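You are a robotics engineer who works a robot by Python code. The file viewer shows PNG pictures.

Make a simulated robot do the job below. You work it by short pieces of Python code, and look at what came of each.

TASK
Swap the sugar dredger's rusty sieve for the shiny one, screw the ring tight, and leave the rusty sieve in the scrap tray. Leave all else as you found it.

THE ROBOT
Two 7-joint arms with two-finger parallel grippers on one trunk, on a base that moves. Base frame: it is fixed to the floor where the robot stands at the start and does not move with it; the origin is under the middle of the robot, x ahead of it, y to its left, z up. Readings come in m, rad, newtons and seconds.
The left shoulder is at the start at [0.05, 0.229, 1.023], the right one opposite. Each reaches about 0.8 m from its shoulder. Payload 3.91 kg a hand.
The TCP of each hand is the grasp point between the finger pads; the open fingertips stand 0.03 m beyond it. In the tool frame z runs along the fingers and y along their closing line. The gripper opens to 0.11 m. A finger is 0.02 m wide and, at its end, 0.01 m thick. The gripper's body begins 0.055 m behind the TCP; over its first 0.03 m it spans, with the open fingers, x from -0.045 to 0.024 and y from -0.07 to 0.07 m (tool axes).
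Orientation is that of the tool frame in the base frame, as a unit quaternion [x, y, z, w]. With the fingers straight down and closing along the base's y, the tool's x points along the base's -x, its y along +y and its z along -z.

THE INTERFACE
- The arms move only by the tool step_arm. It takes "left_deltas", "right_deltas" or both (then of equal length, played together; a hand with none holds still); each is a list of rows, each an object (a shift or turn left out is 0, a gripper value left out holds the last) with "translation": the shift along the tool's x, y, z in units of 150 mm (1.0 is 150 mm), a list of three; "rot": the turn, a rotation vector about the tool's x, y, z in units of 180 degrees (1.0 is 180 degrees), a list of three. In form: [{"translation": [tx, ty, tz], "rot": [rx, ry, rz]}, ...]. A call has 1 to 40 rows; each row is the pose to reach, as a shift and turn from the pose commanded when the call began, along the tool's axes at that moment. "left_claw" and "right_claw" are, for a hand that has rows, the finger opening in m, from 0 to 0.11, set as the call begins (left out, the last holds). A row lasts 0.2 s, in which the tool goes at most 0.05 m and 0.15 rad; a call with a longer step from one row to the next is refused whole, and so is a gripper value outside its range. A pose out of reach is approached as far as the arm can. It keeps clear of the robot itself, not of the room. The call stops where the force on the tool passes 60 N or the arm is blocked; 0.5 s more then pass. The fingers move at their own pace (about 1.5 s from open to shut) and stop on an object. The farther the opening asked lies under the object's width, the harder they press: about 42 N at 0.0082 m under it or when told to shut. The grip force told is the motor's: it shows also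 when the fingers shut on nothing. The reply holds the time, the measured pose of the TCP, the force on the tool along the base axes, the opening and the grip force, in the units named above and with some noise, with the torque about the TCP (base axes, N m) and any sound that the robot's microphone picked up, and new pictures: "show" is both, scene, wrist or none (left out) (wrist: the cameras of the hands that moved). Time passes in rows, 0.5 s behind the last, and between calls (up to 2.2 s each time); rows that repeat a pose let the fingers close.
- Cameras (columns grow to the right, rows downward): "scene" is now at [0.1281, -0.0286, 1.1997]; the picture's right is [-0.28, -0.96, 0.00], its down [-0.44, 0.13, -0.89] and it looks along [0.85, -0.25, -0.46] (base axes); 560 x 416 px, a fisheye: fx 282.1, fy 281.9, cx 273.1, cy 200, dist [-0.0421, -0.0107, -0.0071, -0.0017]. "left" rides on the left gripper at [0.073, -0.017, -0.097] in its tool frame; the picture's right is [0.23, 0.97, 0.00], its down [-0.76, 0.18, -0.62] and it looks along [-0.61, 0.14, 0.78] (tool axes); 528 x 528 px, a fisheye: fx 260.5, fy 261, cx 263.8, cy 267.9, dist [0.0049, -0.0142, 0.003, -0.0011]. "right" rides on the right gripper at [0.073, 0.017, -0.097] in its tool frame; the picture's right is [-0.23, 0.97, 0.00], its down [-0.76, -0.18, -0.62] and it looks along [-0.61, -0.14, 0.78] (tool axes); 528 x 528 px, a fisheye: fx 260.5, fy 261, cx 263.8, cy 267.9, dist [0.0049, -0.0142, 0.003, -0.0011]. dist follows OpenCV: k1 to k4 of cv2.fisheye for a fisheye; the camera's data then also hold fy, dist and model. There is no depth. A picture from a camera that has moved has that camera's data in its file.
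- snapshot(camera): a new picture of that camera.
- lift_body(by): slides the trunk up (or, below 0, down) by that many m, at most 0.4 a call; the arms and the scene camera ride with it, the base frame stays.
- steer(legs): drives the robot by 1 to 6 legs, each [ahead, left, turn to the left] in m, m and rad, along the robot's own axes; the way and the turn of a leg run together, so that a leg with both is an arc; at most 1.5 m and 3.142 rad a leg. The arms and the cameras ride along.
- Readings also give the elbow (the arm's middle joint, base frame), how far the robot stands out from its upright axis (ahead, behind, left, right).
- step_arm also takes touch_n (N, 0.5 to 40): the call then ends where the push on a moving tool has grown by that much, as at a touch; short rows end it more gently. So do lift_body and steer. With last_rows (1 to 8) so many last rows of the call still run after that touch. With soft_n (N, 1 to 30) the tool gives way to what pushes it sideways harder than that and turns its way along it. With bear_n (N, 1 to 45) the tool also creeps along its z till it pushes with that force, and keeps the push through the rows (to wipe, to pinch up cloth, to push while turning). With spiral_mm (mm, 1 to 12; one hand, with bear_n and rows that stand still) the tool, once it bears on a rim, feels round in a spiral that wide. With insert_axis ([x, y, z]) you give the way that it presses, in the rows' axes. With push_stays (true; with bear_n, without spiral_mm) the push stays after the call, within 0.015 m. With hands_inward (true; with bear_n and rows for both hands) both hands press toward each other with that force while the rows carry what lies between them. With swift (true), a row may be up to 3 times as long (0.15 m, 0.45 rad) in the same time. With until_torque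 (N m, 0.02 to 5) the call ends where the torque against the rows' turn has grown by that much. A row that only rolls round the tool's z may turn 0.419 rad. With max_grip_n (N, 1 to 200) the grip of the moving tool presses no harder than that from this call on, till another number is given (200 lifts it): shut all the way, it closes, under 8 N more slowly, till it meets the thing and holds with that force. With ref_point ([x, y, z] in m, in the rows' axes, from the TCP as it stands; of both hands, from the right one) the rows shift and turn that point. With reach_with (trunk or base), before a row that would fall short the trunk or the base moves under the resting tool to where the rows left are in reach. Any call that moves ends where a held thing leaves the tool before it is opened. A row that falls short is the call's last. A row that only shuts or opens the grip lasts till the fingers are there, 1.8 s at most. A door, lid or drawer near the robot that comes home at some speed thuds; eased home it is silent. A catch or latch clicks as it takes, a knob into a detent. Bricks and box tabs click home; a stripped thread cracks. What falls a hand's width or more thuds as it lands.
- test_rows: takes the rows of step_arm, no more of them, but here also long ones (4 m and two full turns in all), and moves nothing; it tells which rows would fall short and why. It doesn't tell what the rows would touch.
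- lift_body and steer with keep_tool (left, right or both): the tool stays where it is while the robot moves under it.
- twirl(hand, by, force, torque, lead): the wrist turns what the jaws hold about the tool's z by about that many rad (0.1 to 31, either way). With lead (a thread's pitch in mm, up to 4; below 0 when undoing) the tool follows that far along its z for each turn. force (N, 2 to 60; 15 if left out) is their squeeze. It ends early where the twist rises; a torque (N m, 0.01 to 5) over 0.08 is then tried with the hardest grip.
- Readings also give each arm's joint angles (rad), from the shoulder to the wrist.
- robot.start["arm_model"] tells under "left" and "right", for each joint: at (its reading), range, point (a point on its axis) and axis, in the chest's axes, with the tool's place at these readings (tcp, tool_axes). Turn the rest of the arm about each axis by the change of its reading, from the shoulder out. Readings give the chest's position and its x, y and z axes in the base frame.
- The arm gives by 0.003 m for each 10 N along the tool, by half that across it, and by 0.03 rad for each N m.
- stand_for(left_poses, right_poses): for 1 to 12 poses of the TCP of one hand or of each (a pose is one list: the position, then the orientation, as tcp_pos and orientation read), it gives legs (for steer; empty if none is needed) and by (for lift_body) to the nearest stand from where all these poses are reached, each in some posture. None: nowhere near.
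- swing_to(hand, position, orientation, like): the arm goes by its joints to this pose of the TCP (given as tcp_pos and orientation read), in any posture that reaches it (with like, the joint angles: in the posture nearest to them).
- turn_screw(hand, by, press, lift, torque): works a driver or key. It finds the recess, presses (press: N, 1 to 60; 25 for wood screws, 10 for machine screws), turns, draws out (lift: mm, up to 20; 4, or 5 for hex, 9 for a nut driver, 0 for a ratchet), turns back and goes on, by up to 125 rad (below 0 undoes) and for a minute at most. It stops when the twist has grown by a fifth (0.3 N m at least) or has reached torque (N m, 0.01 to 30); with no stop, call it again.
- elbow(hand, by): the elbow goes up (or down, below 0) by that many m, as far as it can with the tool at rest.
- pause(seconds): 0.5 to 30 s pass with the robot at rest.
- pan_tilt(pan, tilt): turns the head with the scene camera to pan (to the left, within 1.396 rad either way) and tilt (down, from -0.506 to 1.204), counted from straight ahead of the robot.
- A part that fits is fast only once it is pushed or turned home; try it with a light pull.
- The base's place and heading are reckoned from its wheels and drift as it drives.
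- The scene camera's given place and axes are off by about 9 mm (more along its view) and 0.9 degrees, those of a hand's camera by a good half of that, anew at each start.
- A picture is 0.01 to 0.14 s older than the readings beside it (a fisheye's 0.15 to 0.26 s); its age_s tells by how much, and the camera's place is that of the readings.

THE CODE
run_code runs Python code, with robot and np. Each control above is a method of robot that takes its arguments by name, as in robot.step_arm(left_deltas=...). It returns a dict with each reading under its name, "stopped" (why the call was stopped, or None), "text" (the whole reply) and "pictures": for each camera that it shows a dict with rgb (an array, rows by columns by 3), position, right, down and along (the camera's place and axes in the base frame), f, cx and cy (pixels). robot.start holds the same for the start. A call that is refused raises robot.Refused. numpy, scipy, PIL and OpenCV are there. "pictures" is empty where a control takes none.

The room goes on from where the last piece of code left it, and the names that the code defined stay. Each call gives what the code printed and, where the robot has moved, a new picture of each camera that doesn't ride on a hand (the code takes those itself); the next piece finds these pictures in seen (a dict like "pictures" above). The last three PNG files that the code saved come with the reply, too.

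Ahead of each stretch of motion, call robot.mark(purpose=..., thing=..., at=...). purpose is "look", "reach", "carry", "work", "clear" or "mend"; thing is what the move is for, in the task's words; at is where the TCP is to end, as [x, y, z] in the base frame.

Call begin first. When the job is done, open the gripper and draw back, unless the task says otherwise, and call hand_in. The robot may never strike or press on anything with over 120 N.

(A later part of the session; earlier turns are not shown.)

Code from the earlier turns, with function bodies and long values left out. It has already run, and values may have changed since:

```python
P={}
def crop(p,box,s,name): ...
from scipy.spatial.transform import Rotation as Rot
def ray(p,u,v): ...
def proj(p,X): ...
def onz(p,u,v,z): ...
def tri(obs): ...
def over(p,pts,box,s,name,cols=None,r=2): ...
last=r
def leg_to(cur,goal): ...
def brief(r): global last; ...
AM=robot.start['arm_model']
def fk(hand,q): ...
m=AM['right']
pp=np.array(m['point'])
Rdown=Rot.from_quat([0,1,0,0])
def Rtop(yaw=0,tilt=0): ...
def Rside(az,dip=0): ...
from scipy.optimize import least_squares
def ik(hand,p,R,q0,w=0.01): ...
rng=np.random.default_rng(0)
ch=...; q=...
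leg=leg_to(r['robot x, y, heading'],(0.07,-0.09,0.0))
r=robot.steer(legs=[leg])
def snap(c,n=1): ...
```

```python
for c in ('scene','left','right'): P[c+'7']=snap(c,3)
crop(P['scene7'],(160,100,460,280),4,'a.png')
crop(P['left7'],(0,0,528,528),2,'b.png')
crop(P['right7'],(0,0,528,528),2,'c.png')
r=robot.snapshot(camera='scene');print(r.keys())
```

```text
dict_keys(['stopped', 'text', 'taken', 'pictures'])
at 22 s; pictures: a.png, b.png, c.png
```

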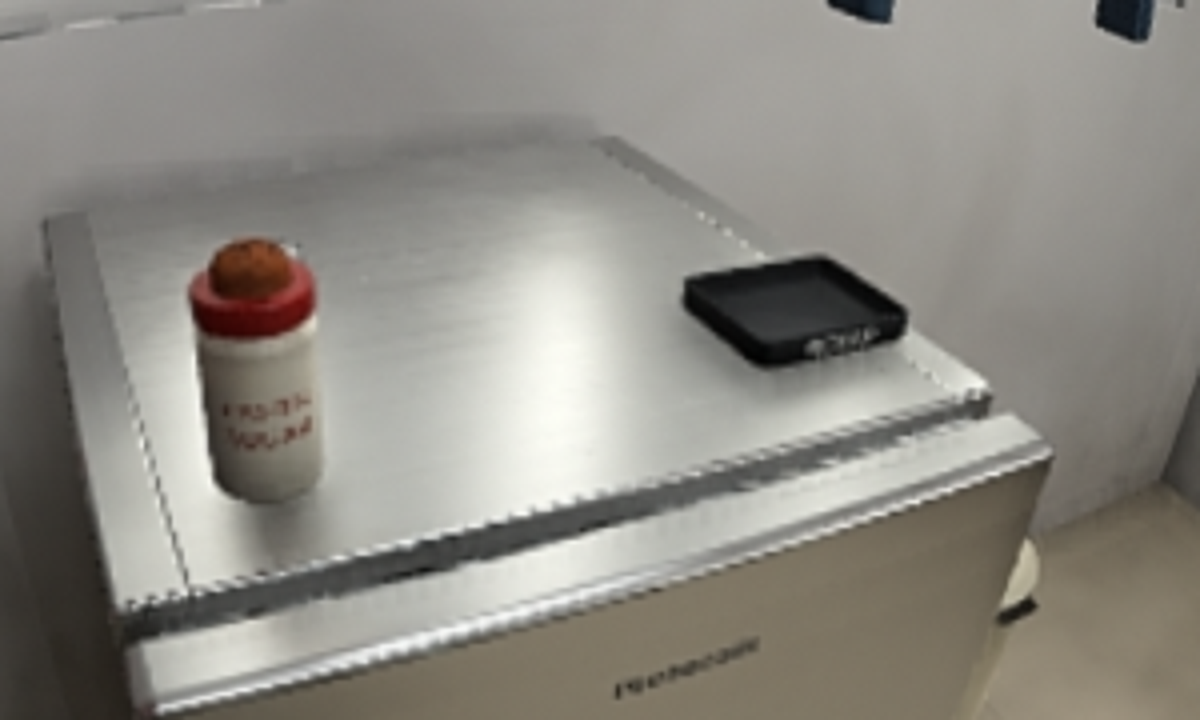

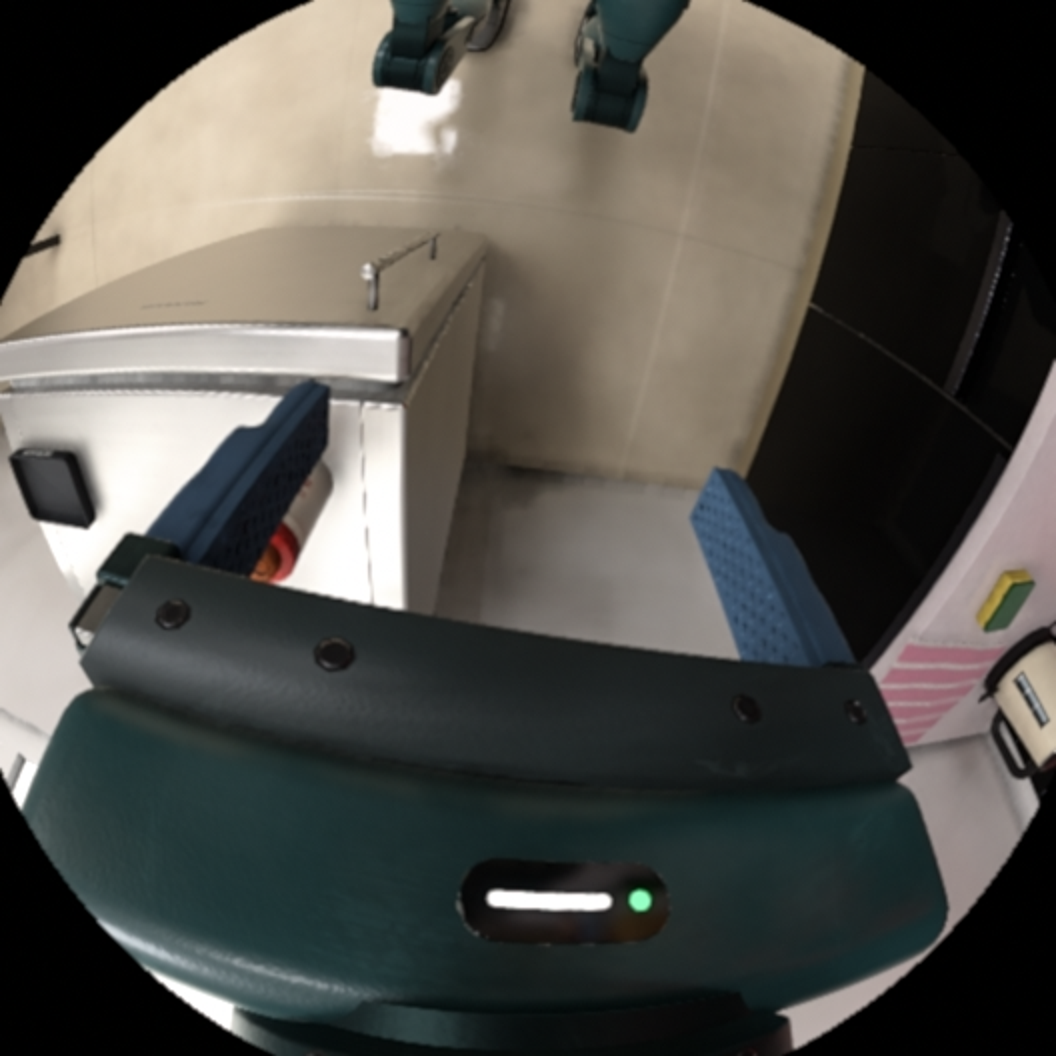

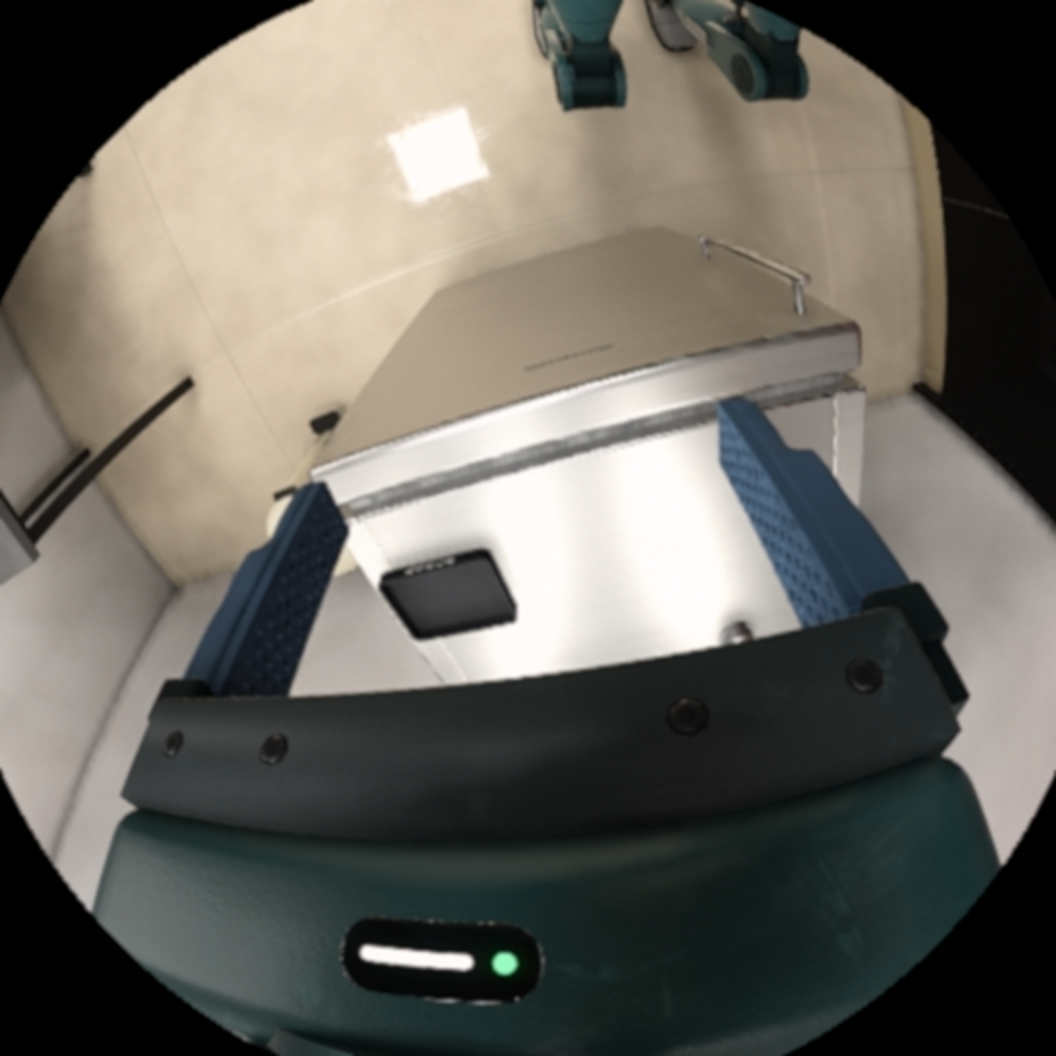

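```python
S7,L7,R7=P['scene7'],P['left7'],P['right7']
def px(p,box,s,x,y): return (p,box[0]+x/s-0.5,box[1]+y/s-0.5)
s_=lambda x,y:px(S7,(160,100),4,x,y); l_=lambda x,y:px(L7,(0,0),2,x,y); r_=lambda x,y:px(R7,(0,0),2,x,y)
for n,o in [('top FL corner',[s_(113,606),l_(406,404),r_(865,392)]),('seam',[s_(189,590),l_(362,402),r_(834,396)]),('door corner',[s_(148,708),l_(407,331),r_(857,327)]),
 ('handle',[(S7,226.5,301),l_(368,271),r_(806,277)]),('trayFL',[s_(763,345),l_(75,453),r_(487,551)]),('trayBL',[s_(686,281),l_(90,526),r_(514,620)]),('trayBR',[s_(824,256),l_(32,518),r_(419,638)]),('trayFR',[s_(905,313),l_(11,458),r_(382,579)])]:
    print(n,*tri(o),tri(o[1:])[0])
print('sieve',tri([s_(272,258),r_(737,634)]))
print('ring',tri([s_(254,288),l_(268,556)]))
for z in(0.85,0.86,0.87): print(z,onz(*s_(268,472),z),onz(*r_(737,634),z+0.012))
```

```text
top FL corner [ 0.5867 -0.0738  0.8508] [0.004290613430020943, 0.0051712848742829845, 0.004136909582704321] [ 0.5868 -0.0755  0.8484]
seam [ 0.5892 -0.1104  0.8517] [0.004057787200278384, 0.003116063991333777, 0.002636696880279765] [ 0.5892 -0.1123  0.85  ]
door corner [ 0.5252 -0.0836  0.8433] [0.003314413293101283, 0.0031784964694746526, 0.002678553063442038] [ 0.5252 -0.0847  0.8408]
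handle [ 0.4843 -0.1264  0.8179] [0.0029041011796086674, 0.0021881102976312335, 0.0009194990266005258] [ 0.4841 -0.1282  0.8194]
trayFL [ 0.6959 -0.4621  0.8637] [0.008874208640381227, 0.008760583240408409, 0.004409880250070292] [ 0.7041 -0.47    0.847 ]
trayBL [ 0.7934 -0.4588  0.8677] [0.0046808293617658925, 0.003778420822387049, 0.0028879711077261254] [ 0.7973 -0.4629  0.8611]
trayBR [ 0.7989 -0.5732  0.8736] [0.0033224999370730585, 0.0019020952919135594, 0.003121720208714724] [ 0.8028 -0.5776  0.8679]
trayFR [ 0.7077 -0.5814  0.8712] [0.003791175041414344, 0.0031676467636060223, 0.005149169895235133] [ 0.7118 -0.5869  0.8637]
sieve (array([ 0.8911, -0.198 ,  0.8704]), [0.010402782914388382, 0.010402782914388094])
ring (array([ 0.6761, -0.1574,  0.9585]), [0.0025481127396416755, 0.0025481127396416023])
0.85 [ 0.6806 -0.1574  0.85  ] [ 0.8884 -0.2037  0.862 ]
0.86 [ 0.6662 -0.1563  0.86  ] [ 0.8754 -0.2076  0.872 ]
0.87 [ 0.6517 -0.1551  0.87  ] [ 0.8625 -0.2115  0.882 ]
at 22 s; pictures: none, as the robot has not moved
```

```python
from scipy.spatial.transform import Slerp
from scipy.interpolate import CubicSpline, PchipInterpolator
def pose(h,r=None):
    r=r or last; return np.array(r[h+'_tcp_pos']),Rot.from_quat(r[h+'_orientation'])
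def path(h,wps,n=None,v=0.035,w=0.11):
    """smooth path through waypoints [(pos,Rot)], returns list of poses"""
    p0,R0=pose(h); ps=[p0]+[np.array(p,float) for p,_ in wps]; Rs=[R0]
    for _,R in wps: Rs.append(R if R is not None else Rs[-1])
    c=[max(np.linalg.norm(ps[i+1]-ps[i])/v,(Rs[i].inv()*Rs[i+1]).magnitude()/w,0.3) for i in range(len(wps))]
    t=np.r_[0,np.cumsum(c)]
    n=n or int(np.ceil(t[-1]*1.2))+1
    u=np.linspace(0,1,n+1)[1:]; u=0.55*u+0.45*(3*u**2-2*u**3)
    sp=PchipInterpolator(t,np.array(ps)); sl=Slerp(t,Rot.concatenate(Rs))
    tt=np.clip(u*t[-1],0,t[-1])
    return [(sp(x),sl(x)) for x in tt]
def rows(h,poses):
    p0,R0=pose(h)
    return [dict(translation=(R0.inv().apply(p-p0)/0.15).tolist(),rot=((R0.inv()*R).as_rotvec()/np.pi).tolist()) for p,R in poses]
def go(h,wps,claw=None,n=None,v=0.035,w=0.11,hold=0,test=False,**kw):
    rw=rows(h,path(h,wps,n,v,w)); rw+= [rw[-1]]*hold
    a={h+'_deltas':rw}
    if test: 
        print(len(rw),robot.test_rows(**a)['text']); return
    if claw is not None: a[h+'_claw']=claw
    r=robot.step_arm(**a,**kw); brief(r); return r
robot.mark(purpose="reach",thing="sugar dredger",at=[0.68,-0.04,0.915])
leg=leg_to(last['robot x, y, heading'],(0.2,-0.083,0.017));print(leg)
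r=robot.steer(legs=[leg]);brief(r)
for c in ('scene','left','right'): P[c+'8']=snap(c,3)
R8state=last
RL=Rside(-90)
p0,R0=pose('left');Rm=Slerp([0,1],Rot.concatenate([R0,RL]))(0.6)
wl=[([0.66,0.0,1.02],Rm),([0.68,-0.04,0.915],RL)]
go('left',wl,test=True)
crop(P['scene8'],(120,100,460,320),4,'a.png')
crop(P['left8'],(0,0,528,528),2,'b.png')
crop(P['right8'],(0,0,528,528),2,'c.png')
```

```text
[0.1406343907876655, 0.006710300126089001, 0.0]
t 23.2 stopped None base [0.1949, -0.0804, 0.014] chest z 1.0232
  left [0.6046, 0.0099, 1.1377] [-0.008, 1.0, -0.001, 0.0] F [0.7, 0.9, -0.8] T [0.02, 0.01, 0.0] w 0.11 g 0.0
  right [0.5921, -0.3613, 1.1601] [-0.009, 1.0, 0.0, 0.0] F [-0.8, 0.2, 0.4] T [-0.01, -0.01, 0.0] w 0.1101 g 0.0
24 every row is in reach
at 23 s; pictures: scene, a.png, b.png, c.png
```

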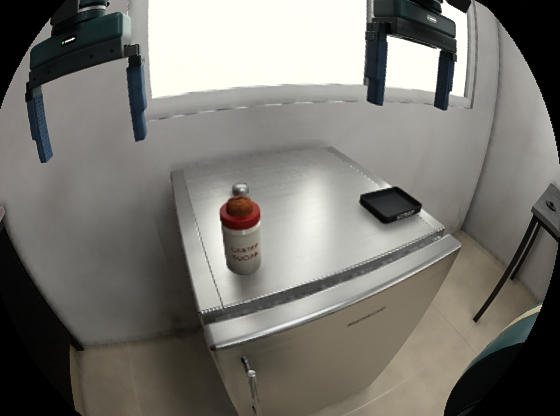

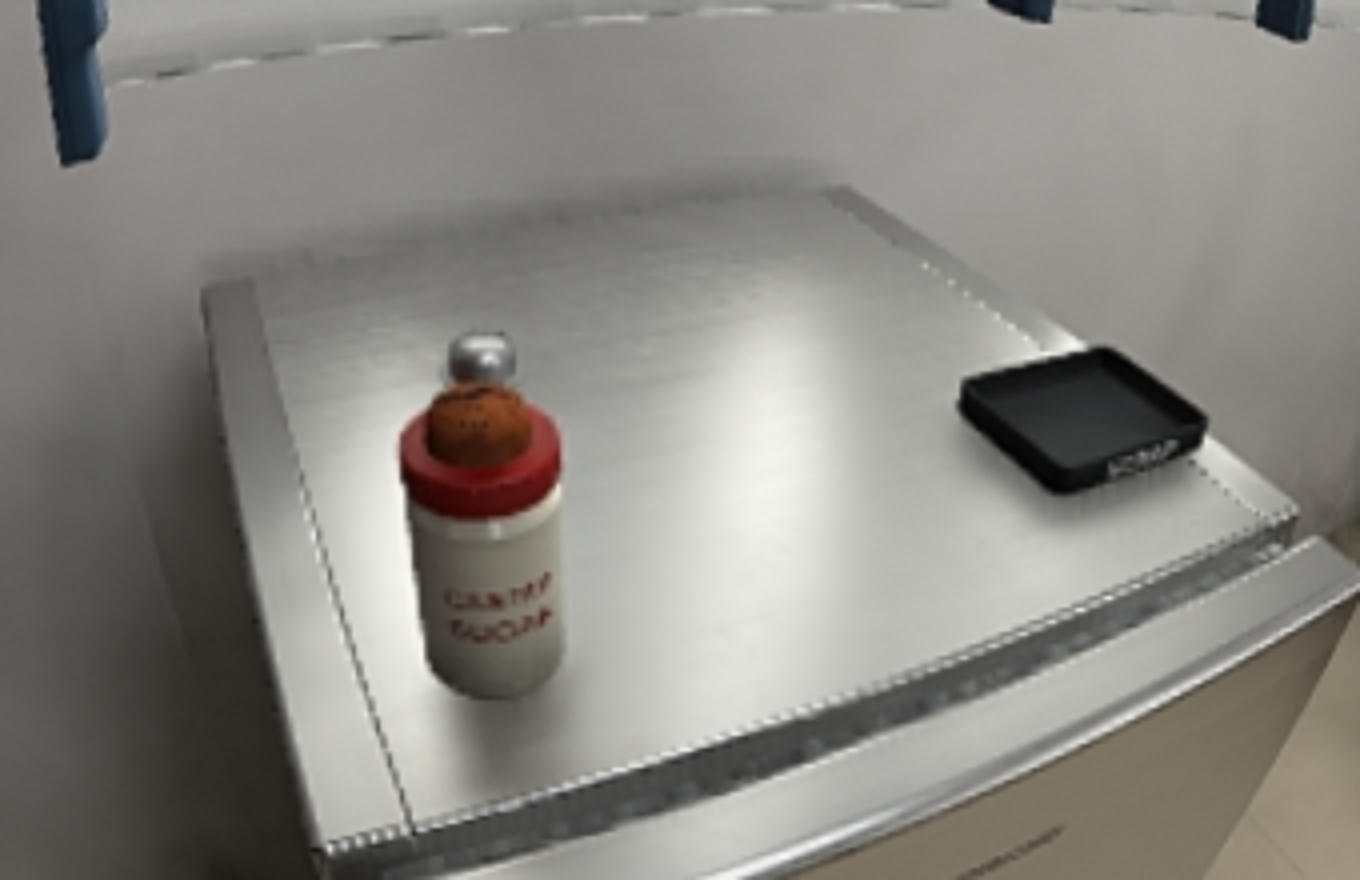

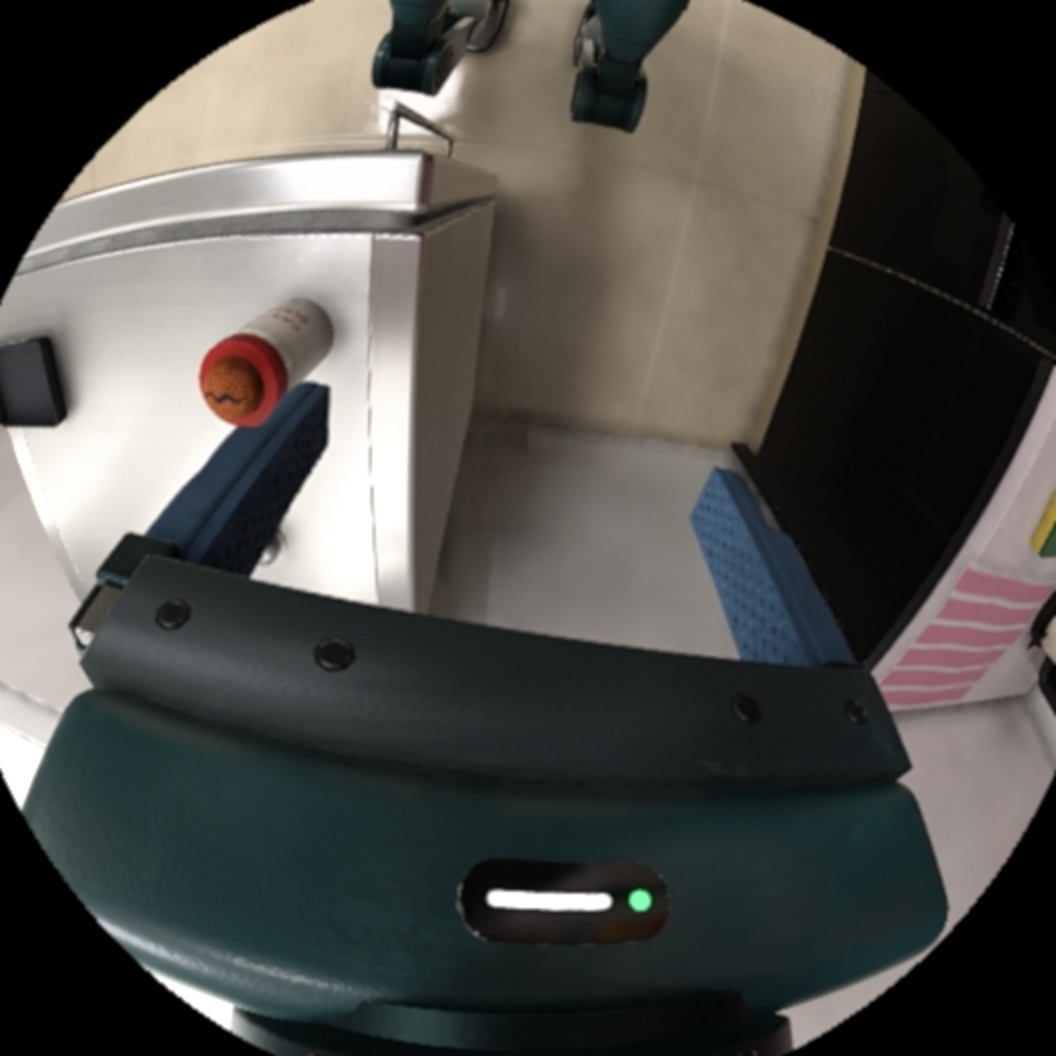

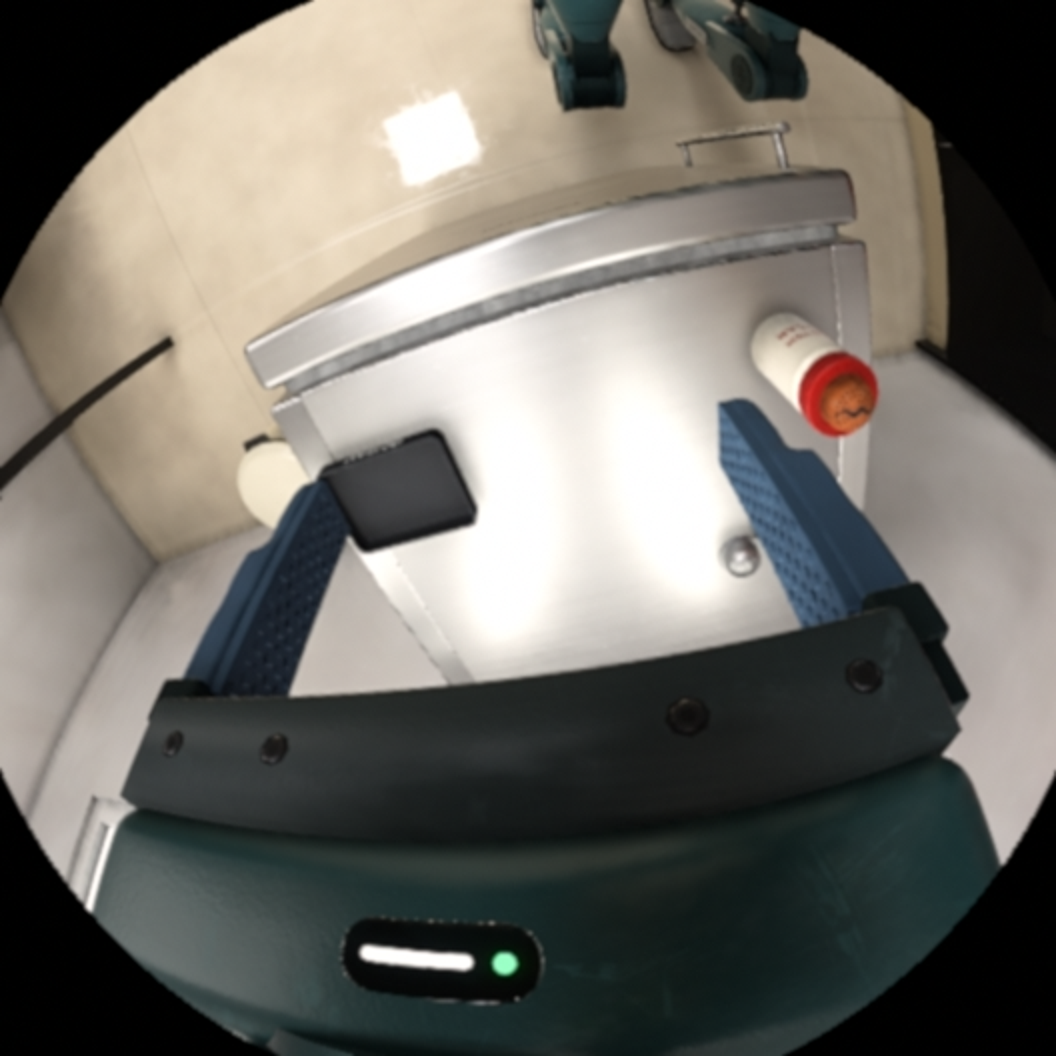

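```python
S8,L8,R8=P['scene8'],P['left8'],P['right8']
s_=lambda x,y:px(S8,(120,100),4,x,y); l_=lambda x,y:px(L8,(0,0),2,x,y); r_=lambda x,y:px(R8,(0,0),2,x,y)
for n,o in [('top FL corner',[s_(312,851),l_(421,236),r_(864,243)]),('seam',[s_(412,830),l_(373,235),r_(832,243)]),
 ('ring mid',[s_(481,460),l_(243.5,380),r_(838,393)]),('sieve',[s_(482,362),l_(268,546),r_(741,555)]),('trayBL',[s_(962,380),l_(56,424),r_(474,521)])]:
    print(n,*tri(o),tri(o[1:]))
crop(L8,(90,140,180,230),12,'a.png');crop(R8,(360,145,450,235),12,'b.png');crop(S8,(200,175,290,285),10,'c.png')
```

```text
top FL corner [ 0.5851 -0.0714  0.851 ] [0.004523778624312366, 0.0035376415553631468, 0.0017775879016233562] (array([ 0.5851, -0.0745,  0.8537]), [0.0008705041406374978, 0.0008705041406373209])
seam [ 0.5871 -0.1076  0.8527] [0.0022035523232542234, 0.002706478886668933, 0.0006559494511330003] (array([ 0.5872, -0.1089,  0.8555]), [0.001215657862797188, 0.0012156578627970575])
ring mid [ 0.6749 -0.1584  0.9518] [0.001034443410850039, 0.0013649332173702327, 0.0011552559926652163] (array([ 0.6748, -0.159 ,  0.9518]), [0.0011228303150855857, 0.0011228303150857715])
sieve [ 0.9019 -0.1944  0.8604] [0.004500170258665195, 0.00295486182613227, 0.003128599603762405] (array([ 0.9054, -0.1947,  0.8537]), [0.00013235161697401876, 0.00013235161697408392])
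trayBL [ 0.79   -0.4545  0.8719] [0.0024774511653188717, 0.0015583655619740774, 0.0018673453181744272] (array([ 0.7912, -0.457 ,  0.8682]), [0.00015241482002813672, 0.00015241482002795436])
at 23 s; pictures: a.png, b.png, c.png
```

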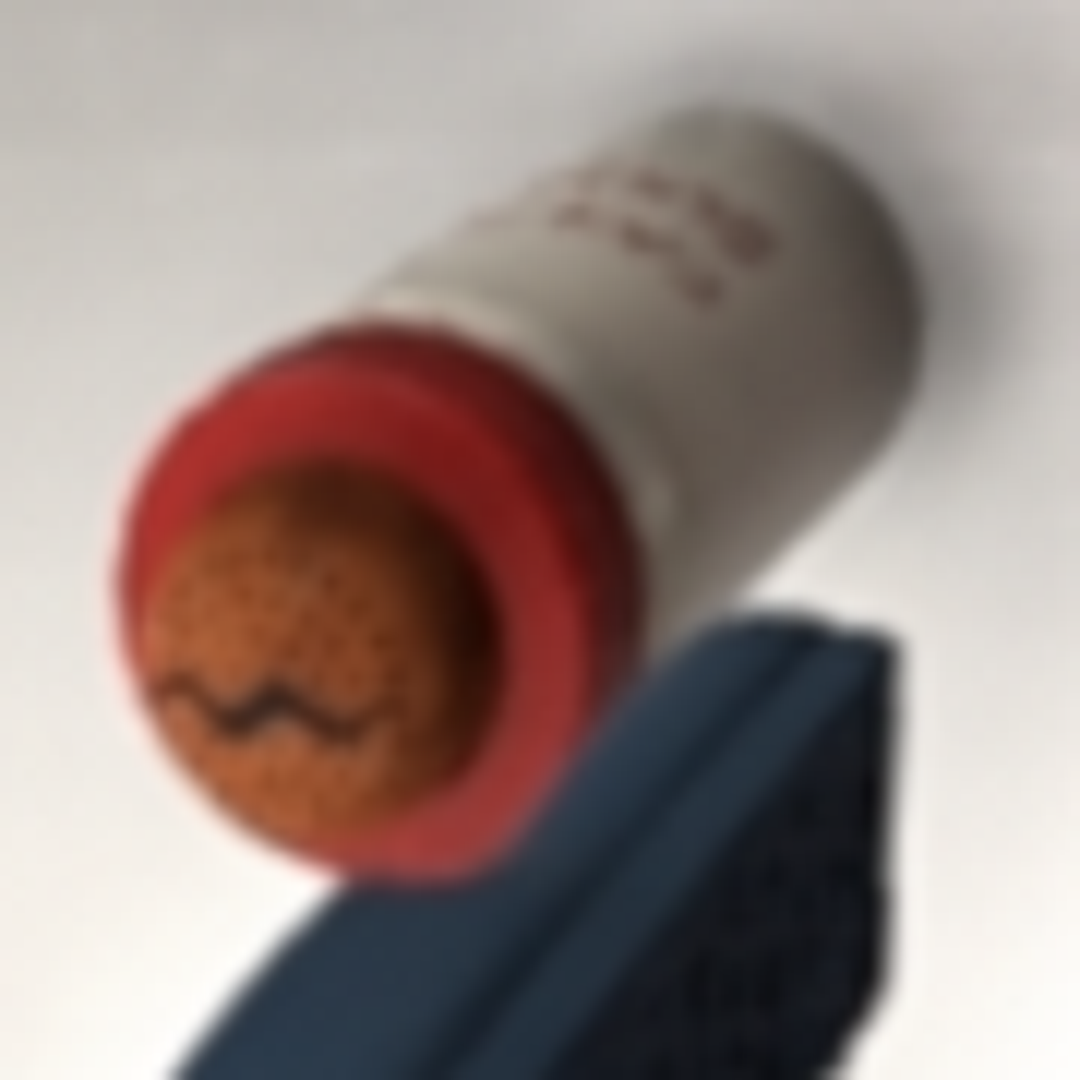

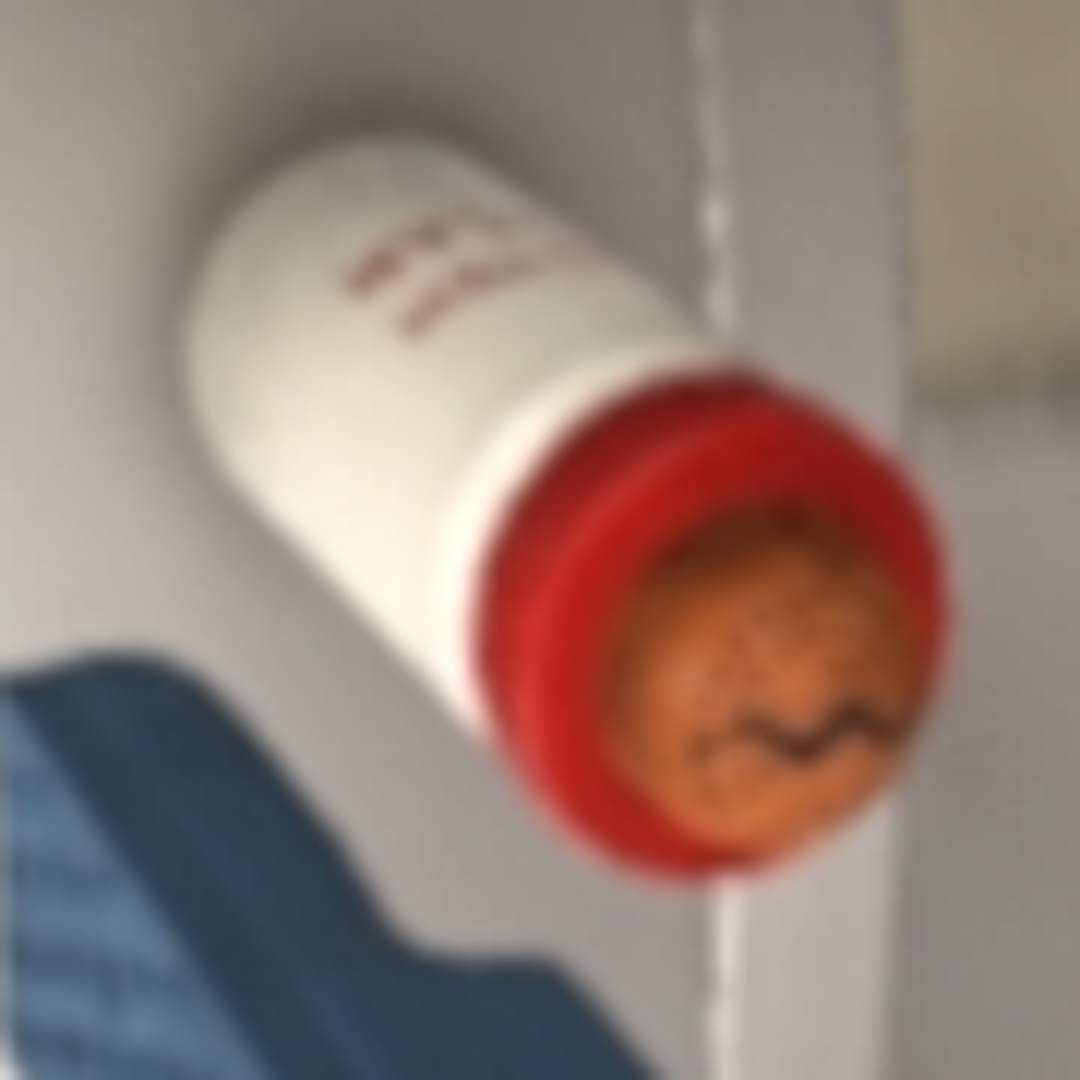

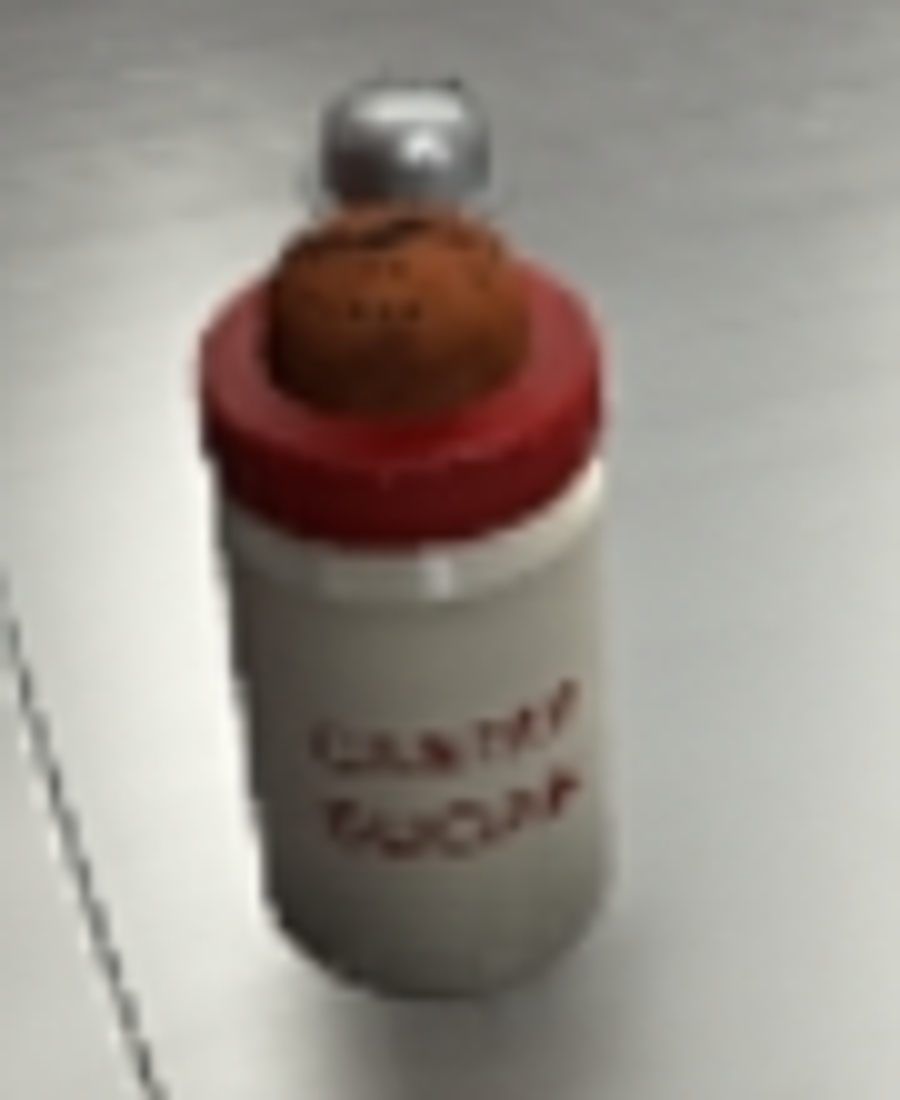

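```python
robot.mark(purpose="reach",thing="sugar dredger",at=[0.675,-0.148,0.905])
wl=[([0.66,-0.005,1.02],Rm),([0.675,-0.06,0.91],RL)]
r=go('left',wl)
print(r['left_joint angles'],r['left_elbow'])
ST={}
def shots(k,cams=('scene','left','right'),n=3):
    ST[k]=last
    for c in cams: P[c+str(k)]=snap(c,n)
ST[8]=R8state
shots(9)
crop(P['left9'],(0,0,528,528),2,'a.png');crop(P['scene9'],(40,120,340,340),4,'b.png');crop(P['right9'],(300,90,528,318),4,'c.png')
```

```text
t 28.5 stopped None base [0.2009, -0.0819, 0.015] chest z 1.0234
  left [0.6759, -0.0598, 0.9101] [-0.501, 0.501, -0.5, -0.498] F [0.3, 0.2, 0.0] T [-0.03, 0.0, 0.04] w 0.11 g 0.1
  right [0.5924, -0.3612, 1.1602] [-0.009, 1.0, 0.0, 0.0] F [0.6, -0.8, -0.2] T [-0.04, 0.02, 0.05] w 0.1101 g 0.0
   left joints allow a turn about the tool's z of : [1.92, -5.411]
[1.166, 0.738, -1.365, 1.641, -0.248, 0.707, -1.646] [0.4636, 0.3455, 0.9331]
at 28 s; pictures: scene, a.png, b.png, c.png
```

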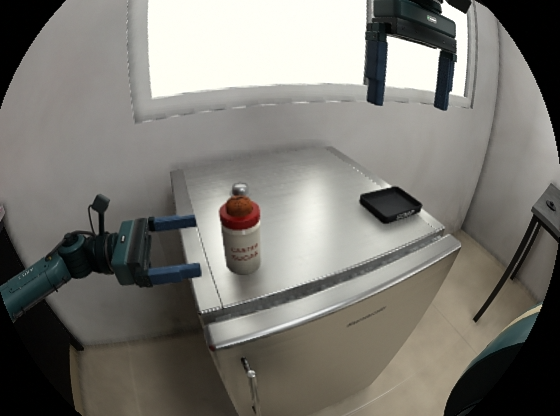

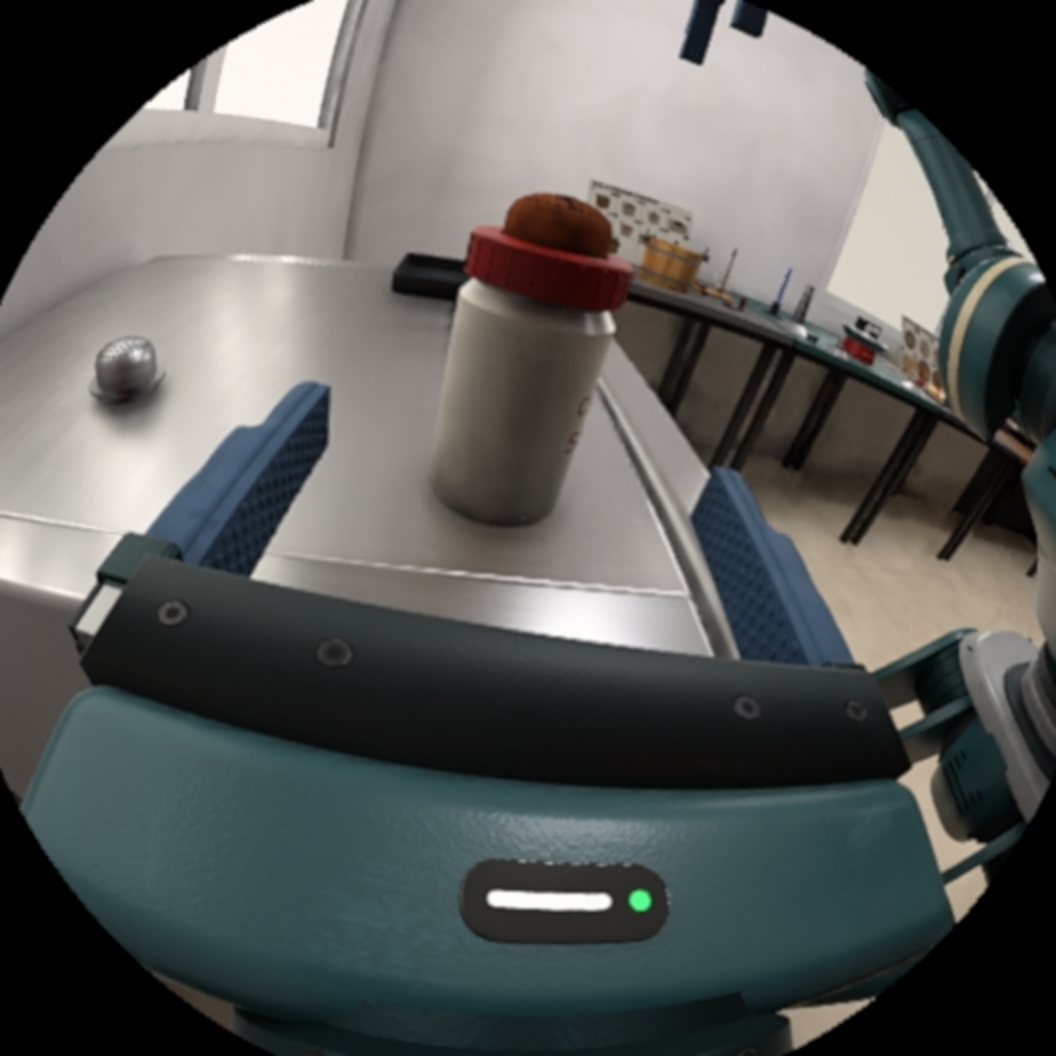

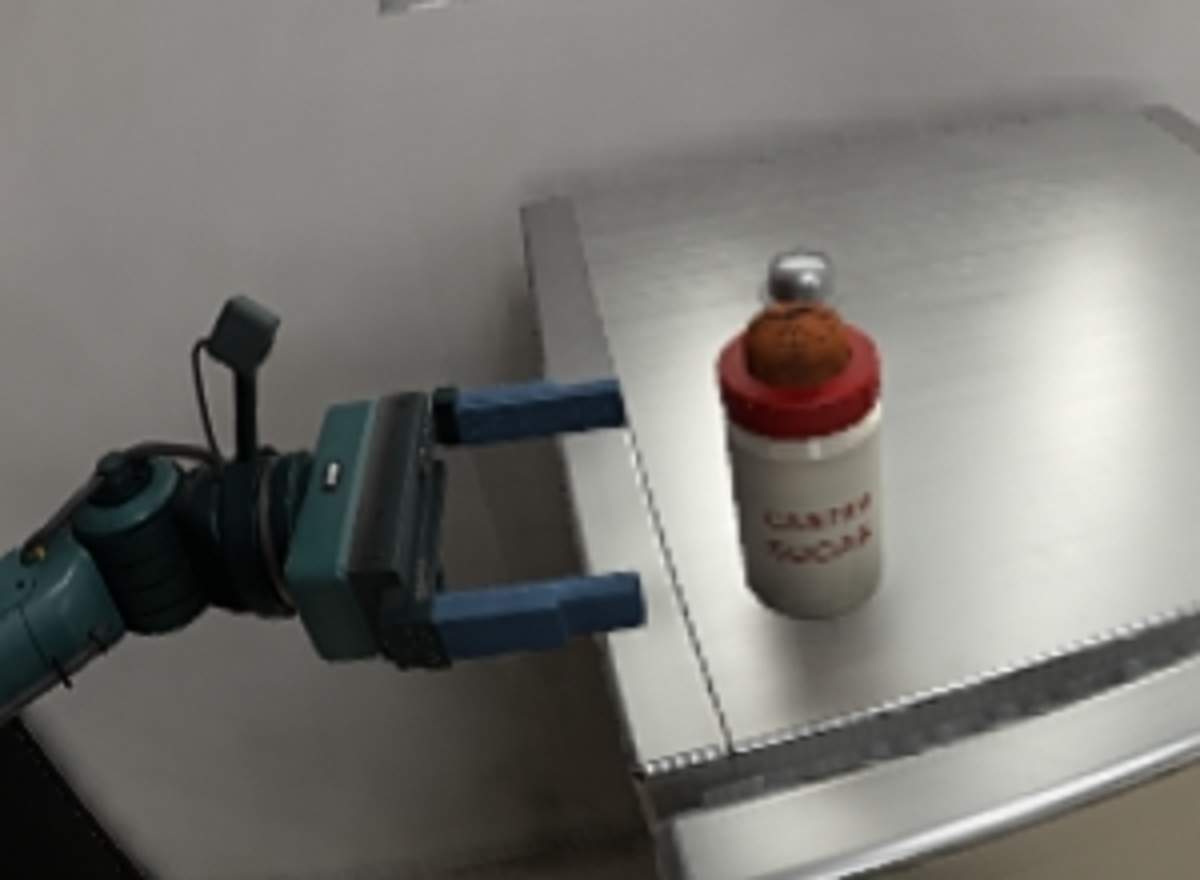

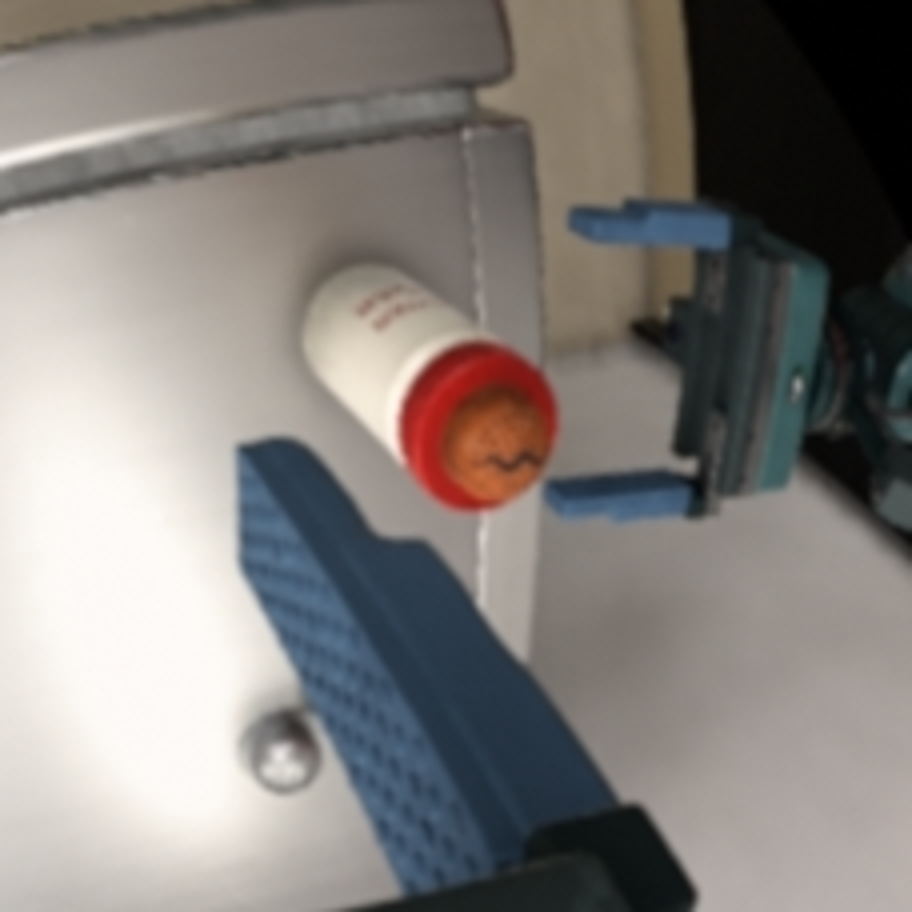

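```python
def tips(h,r,zs=(0.03,)):
    p,R=pose(h,r);w=r[h+'_gripper_width']/2
    return [p+R.apply([x,s*(w+t),z]) for z in zs for s in(-1,1) for t in(0,0.01) for x in(0.01,-0.01)]
L9,S9,R9=P['left9'],P['scene9'],P['right9']
over(L9,tips('left',ST[9],(0.03,0,-0.03)),(100,80,420,320),4,'a.png',r=3)
crop(L9,(200,85,330,275),6,'b.png')
over(S9,tips('left',ST[9],(0.03,)),(150,190,270,290),10,'c.png',r=3)
```

```text
at 28 s; pictures: a.png, b.png, c.png
```

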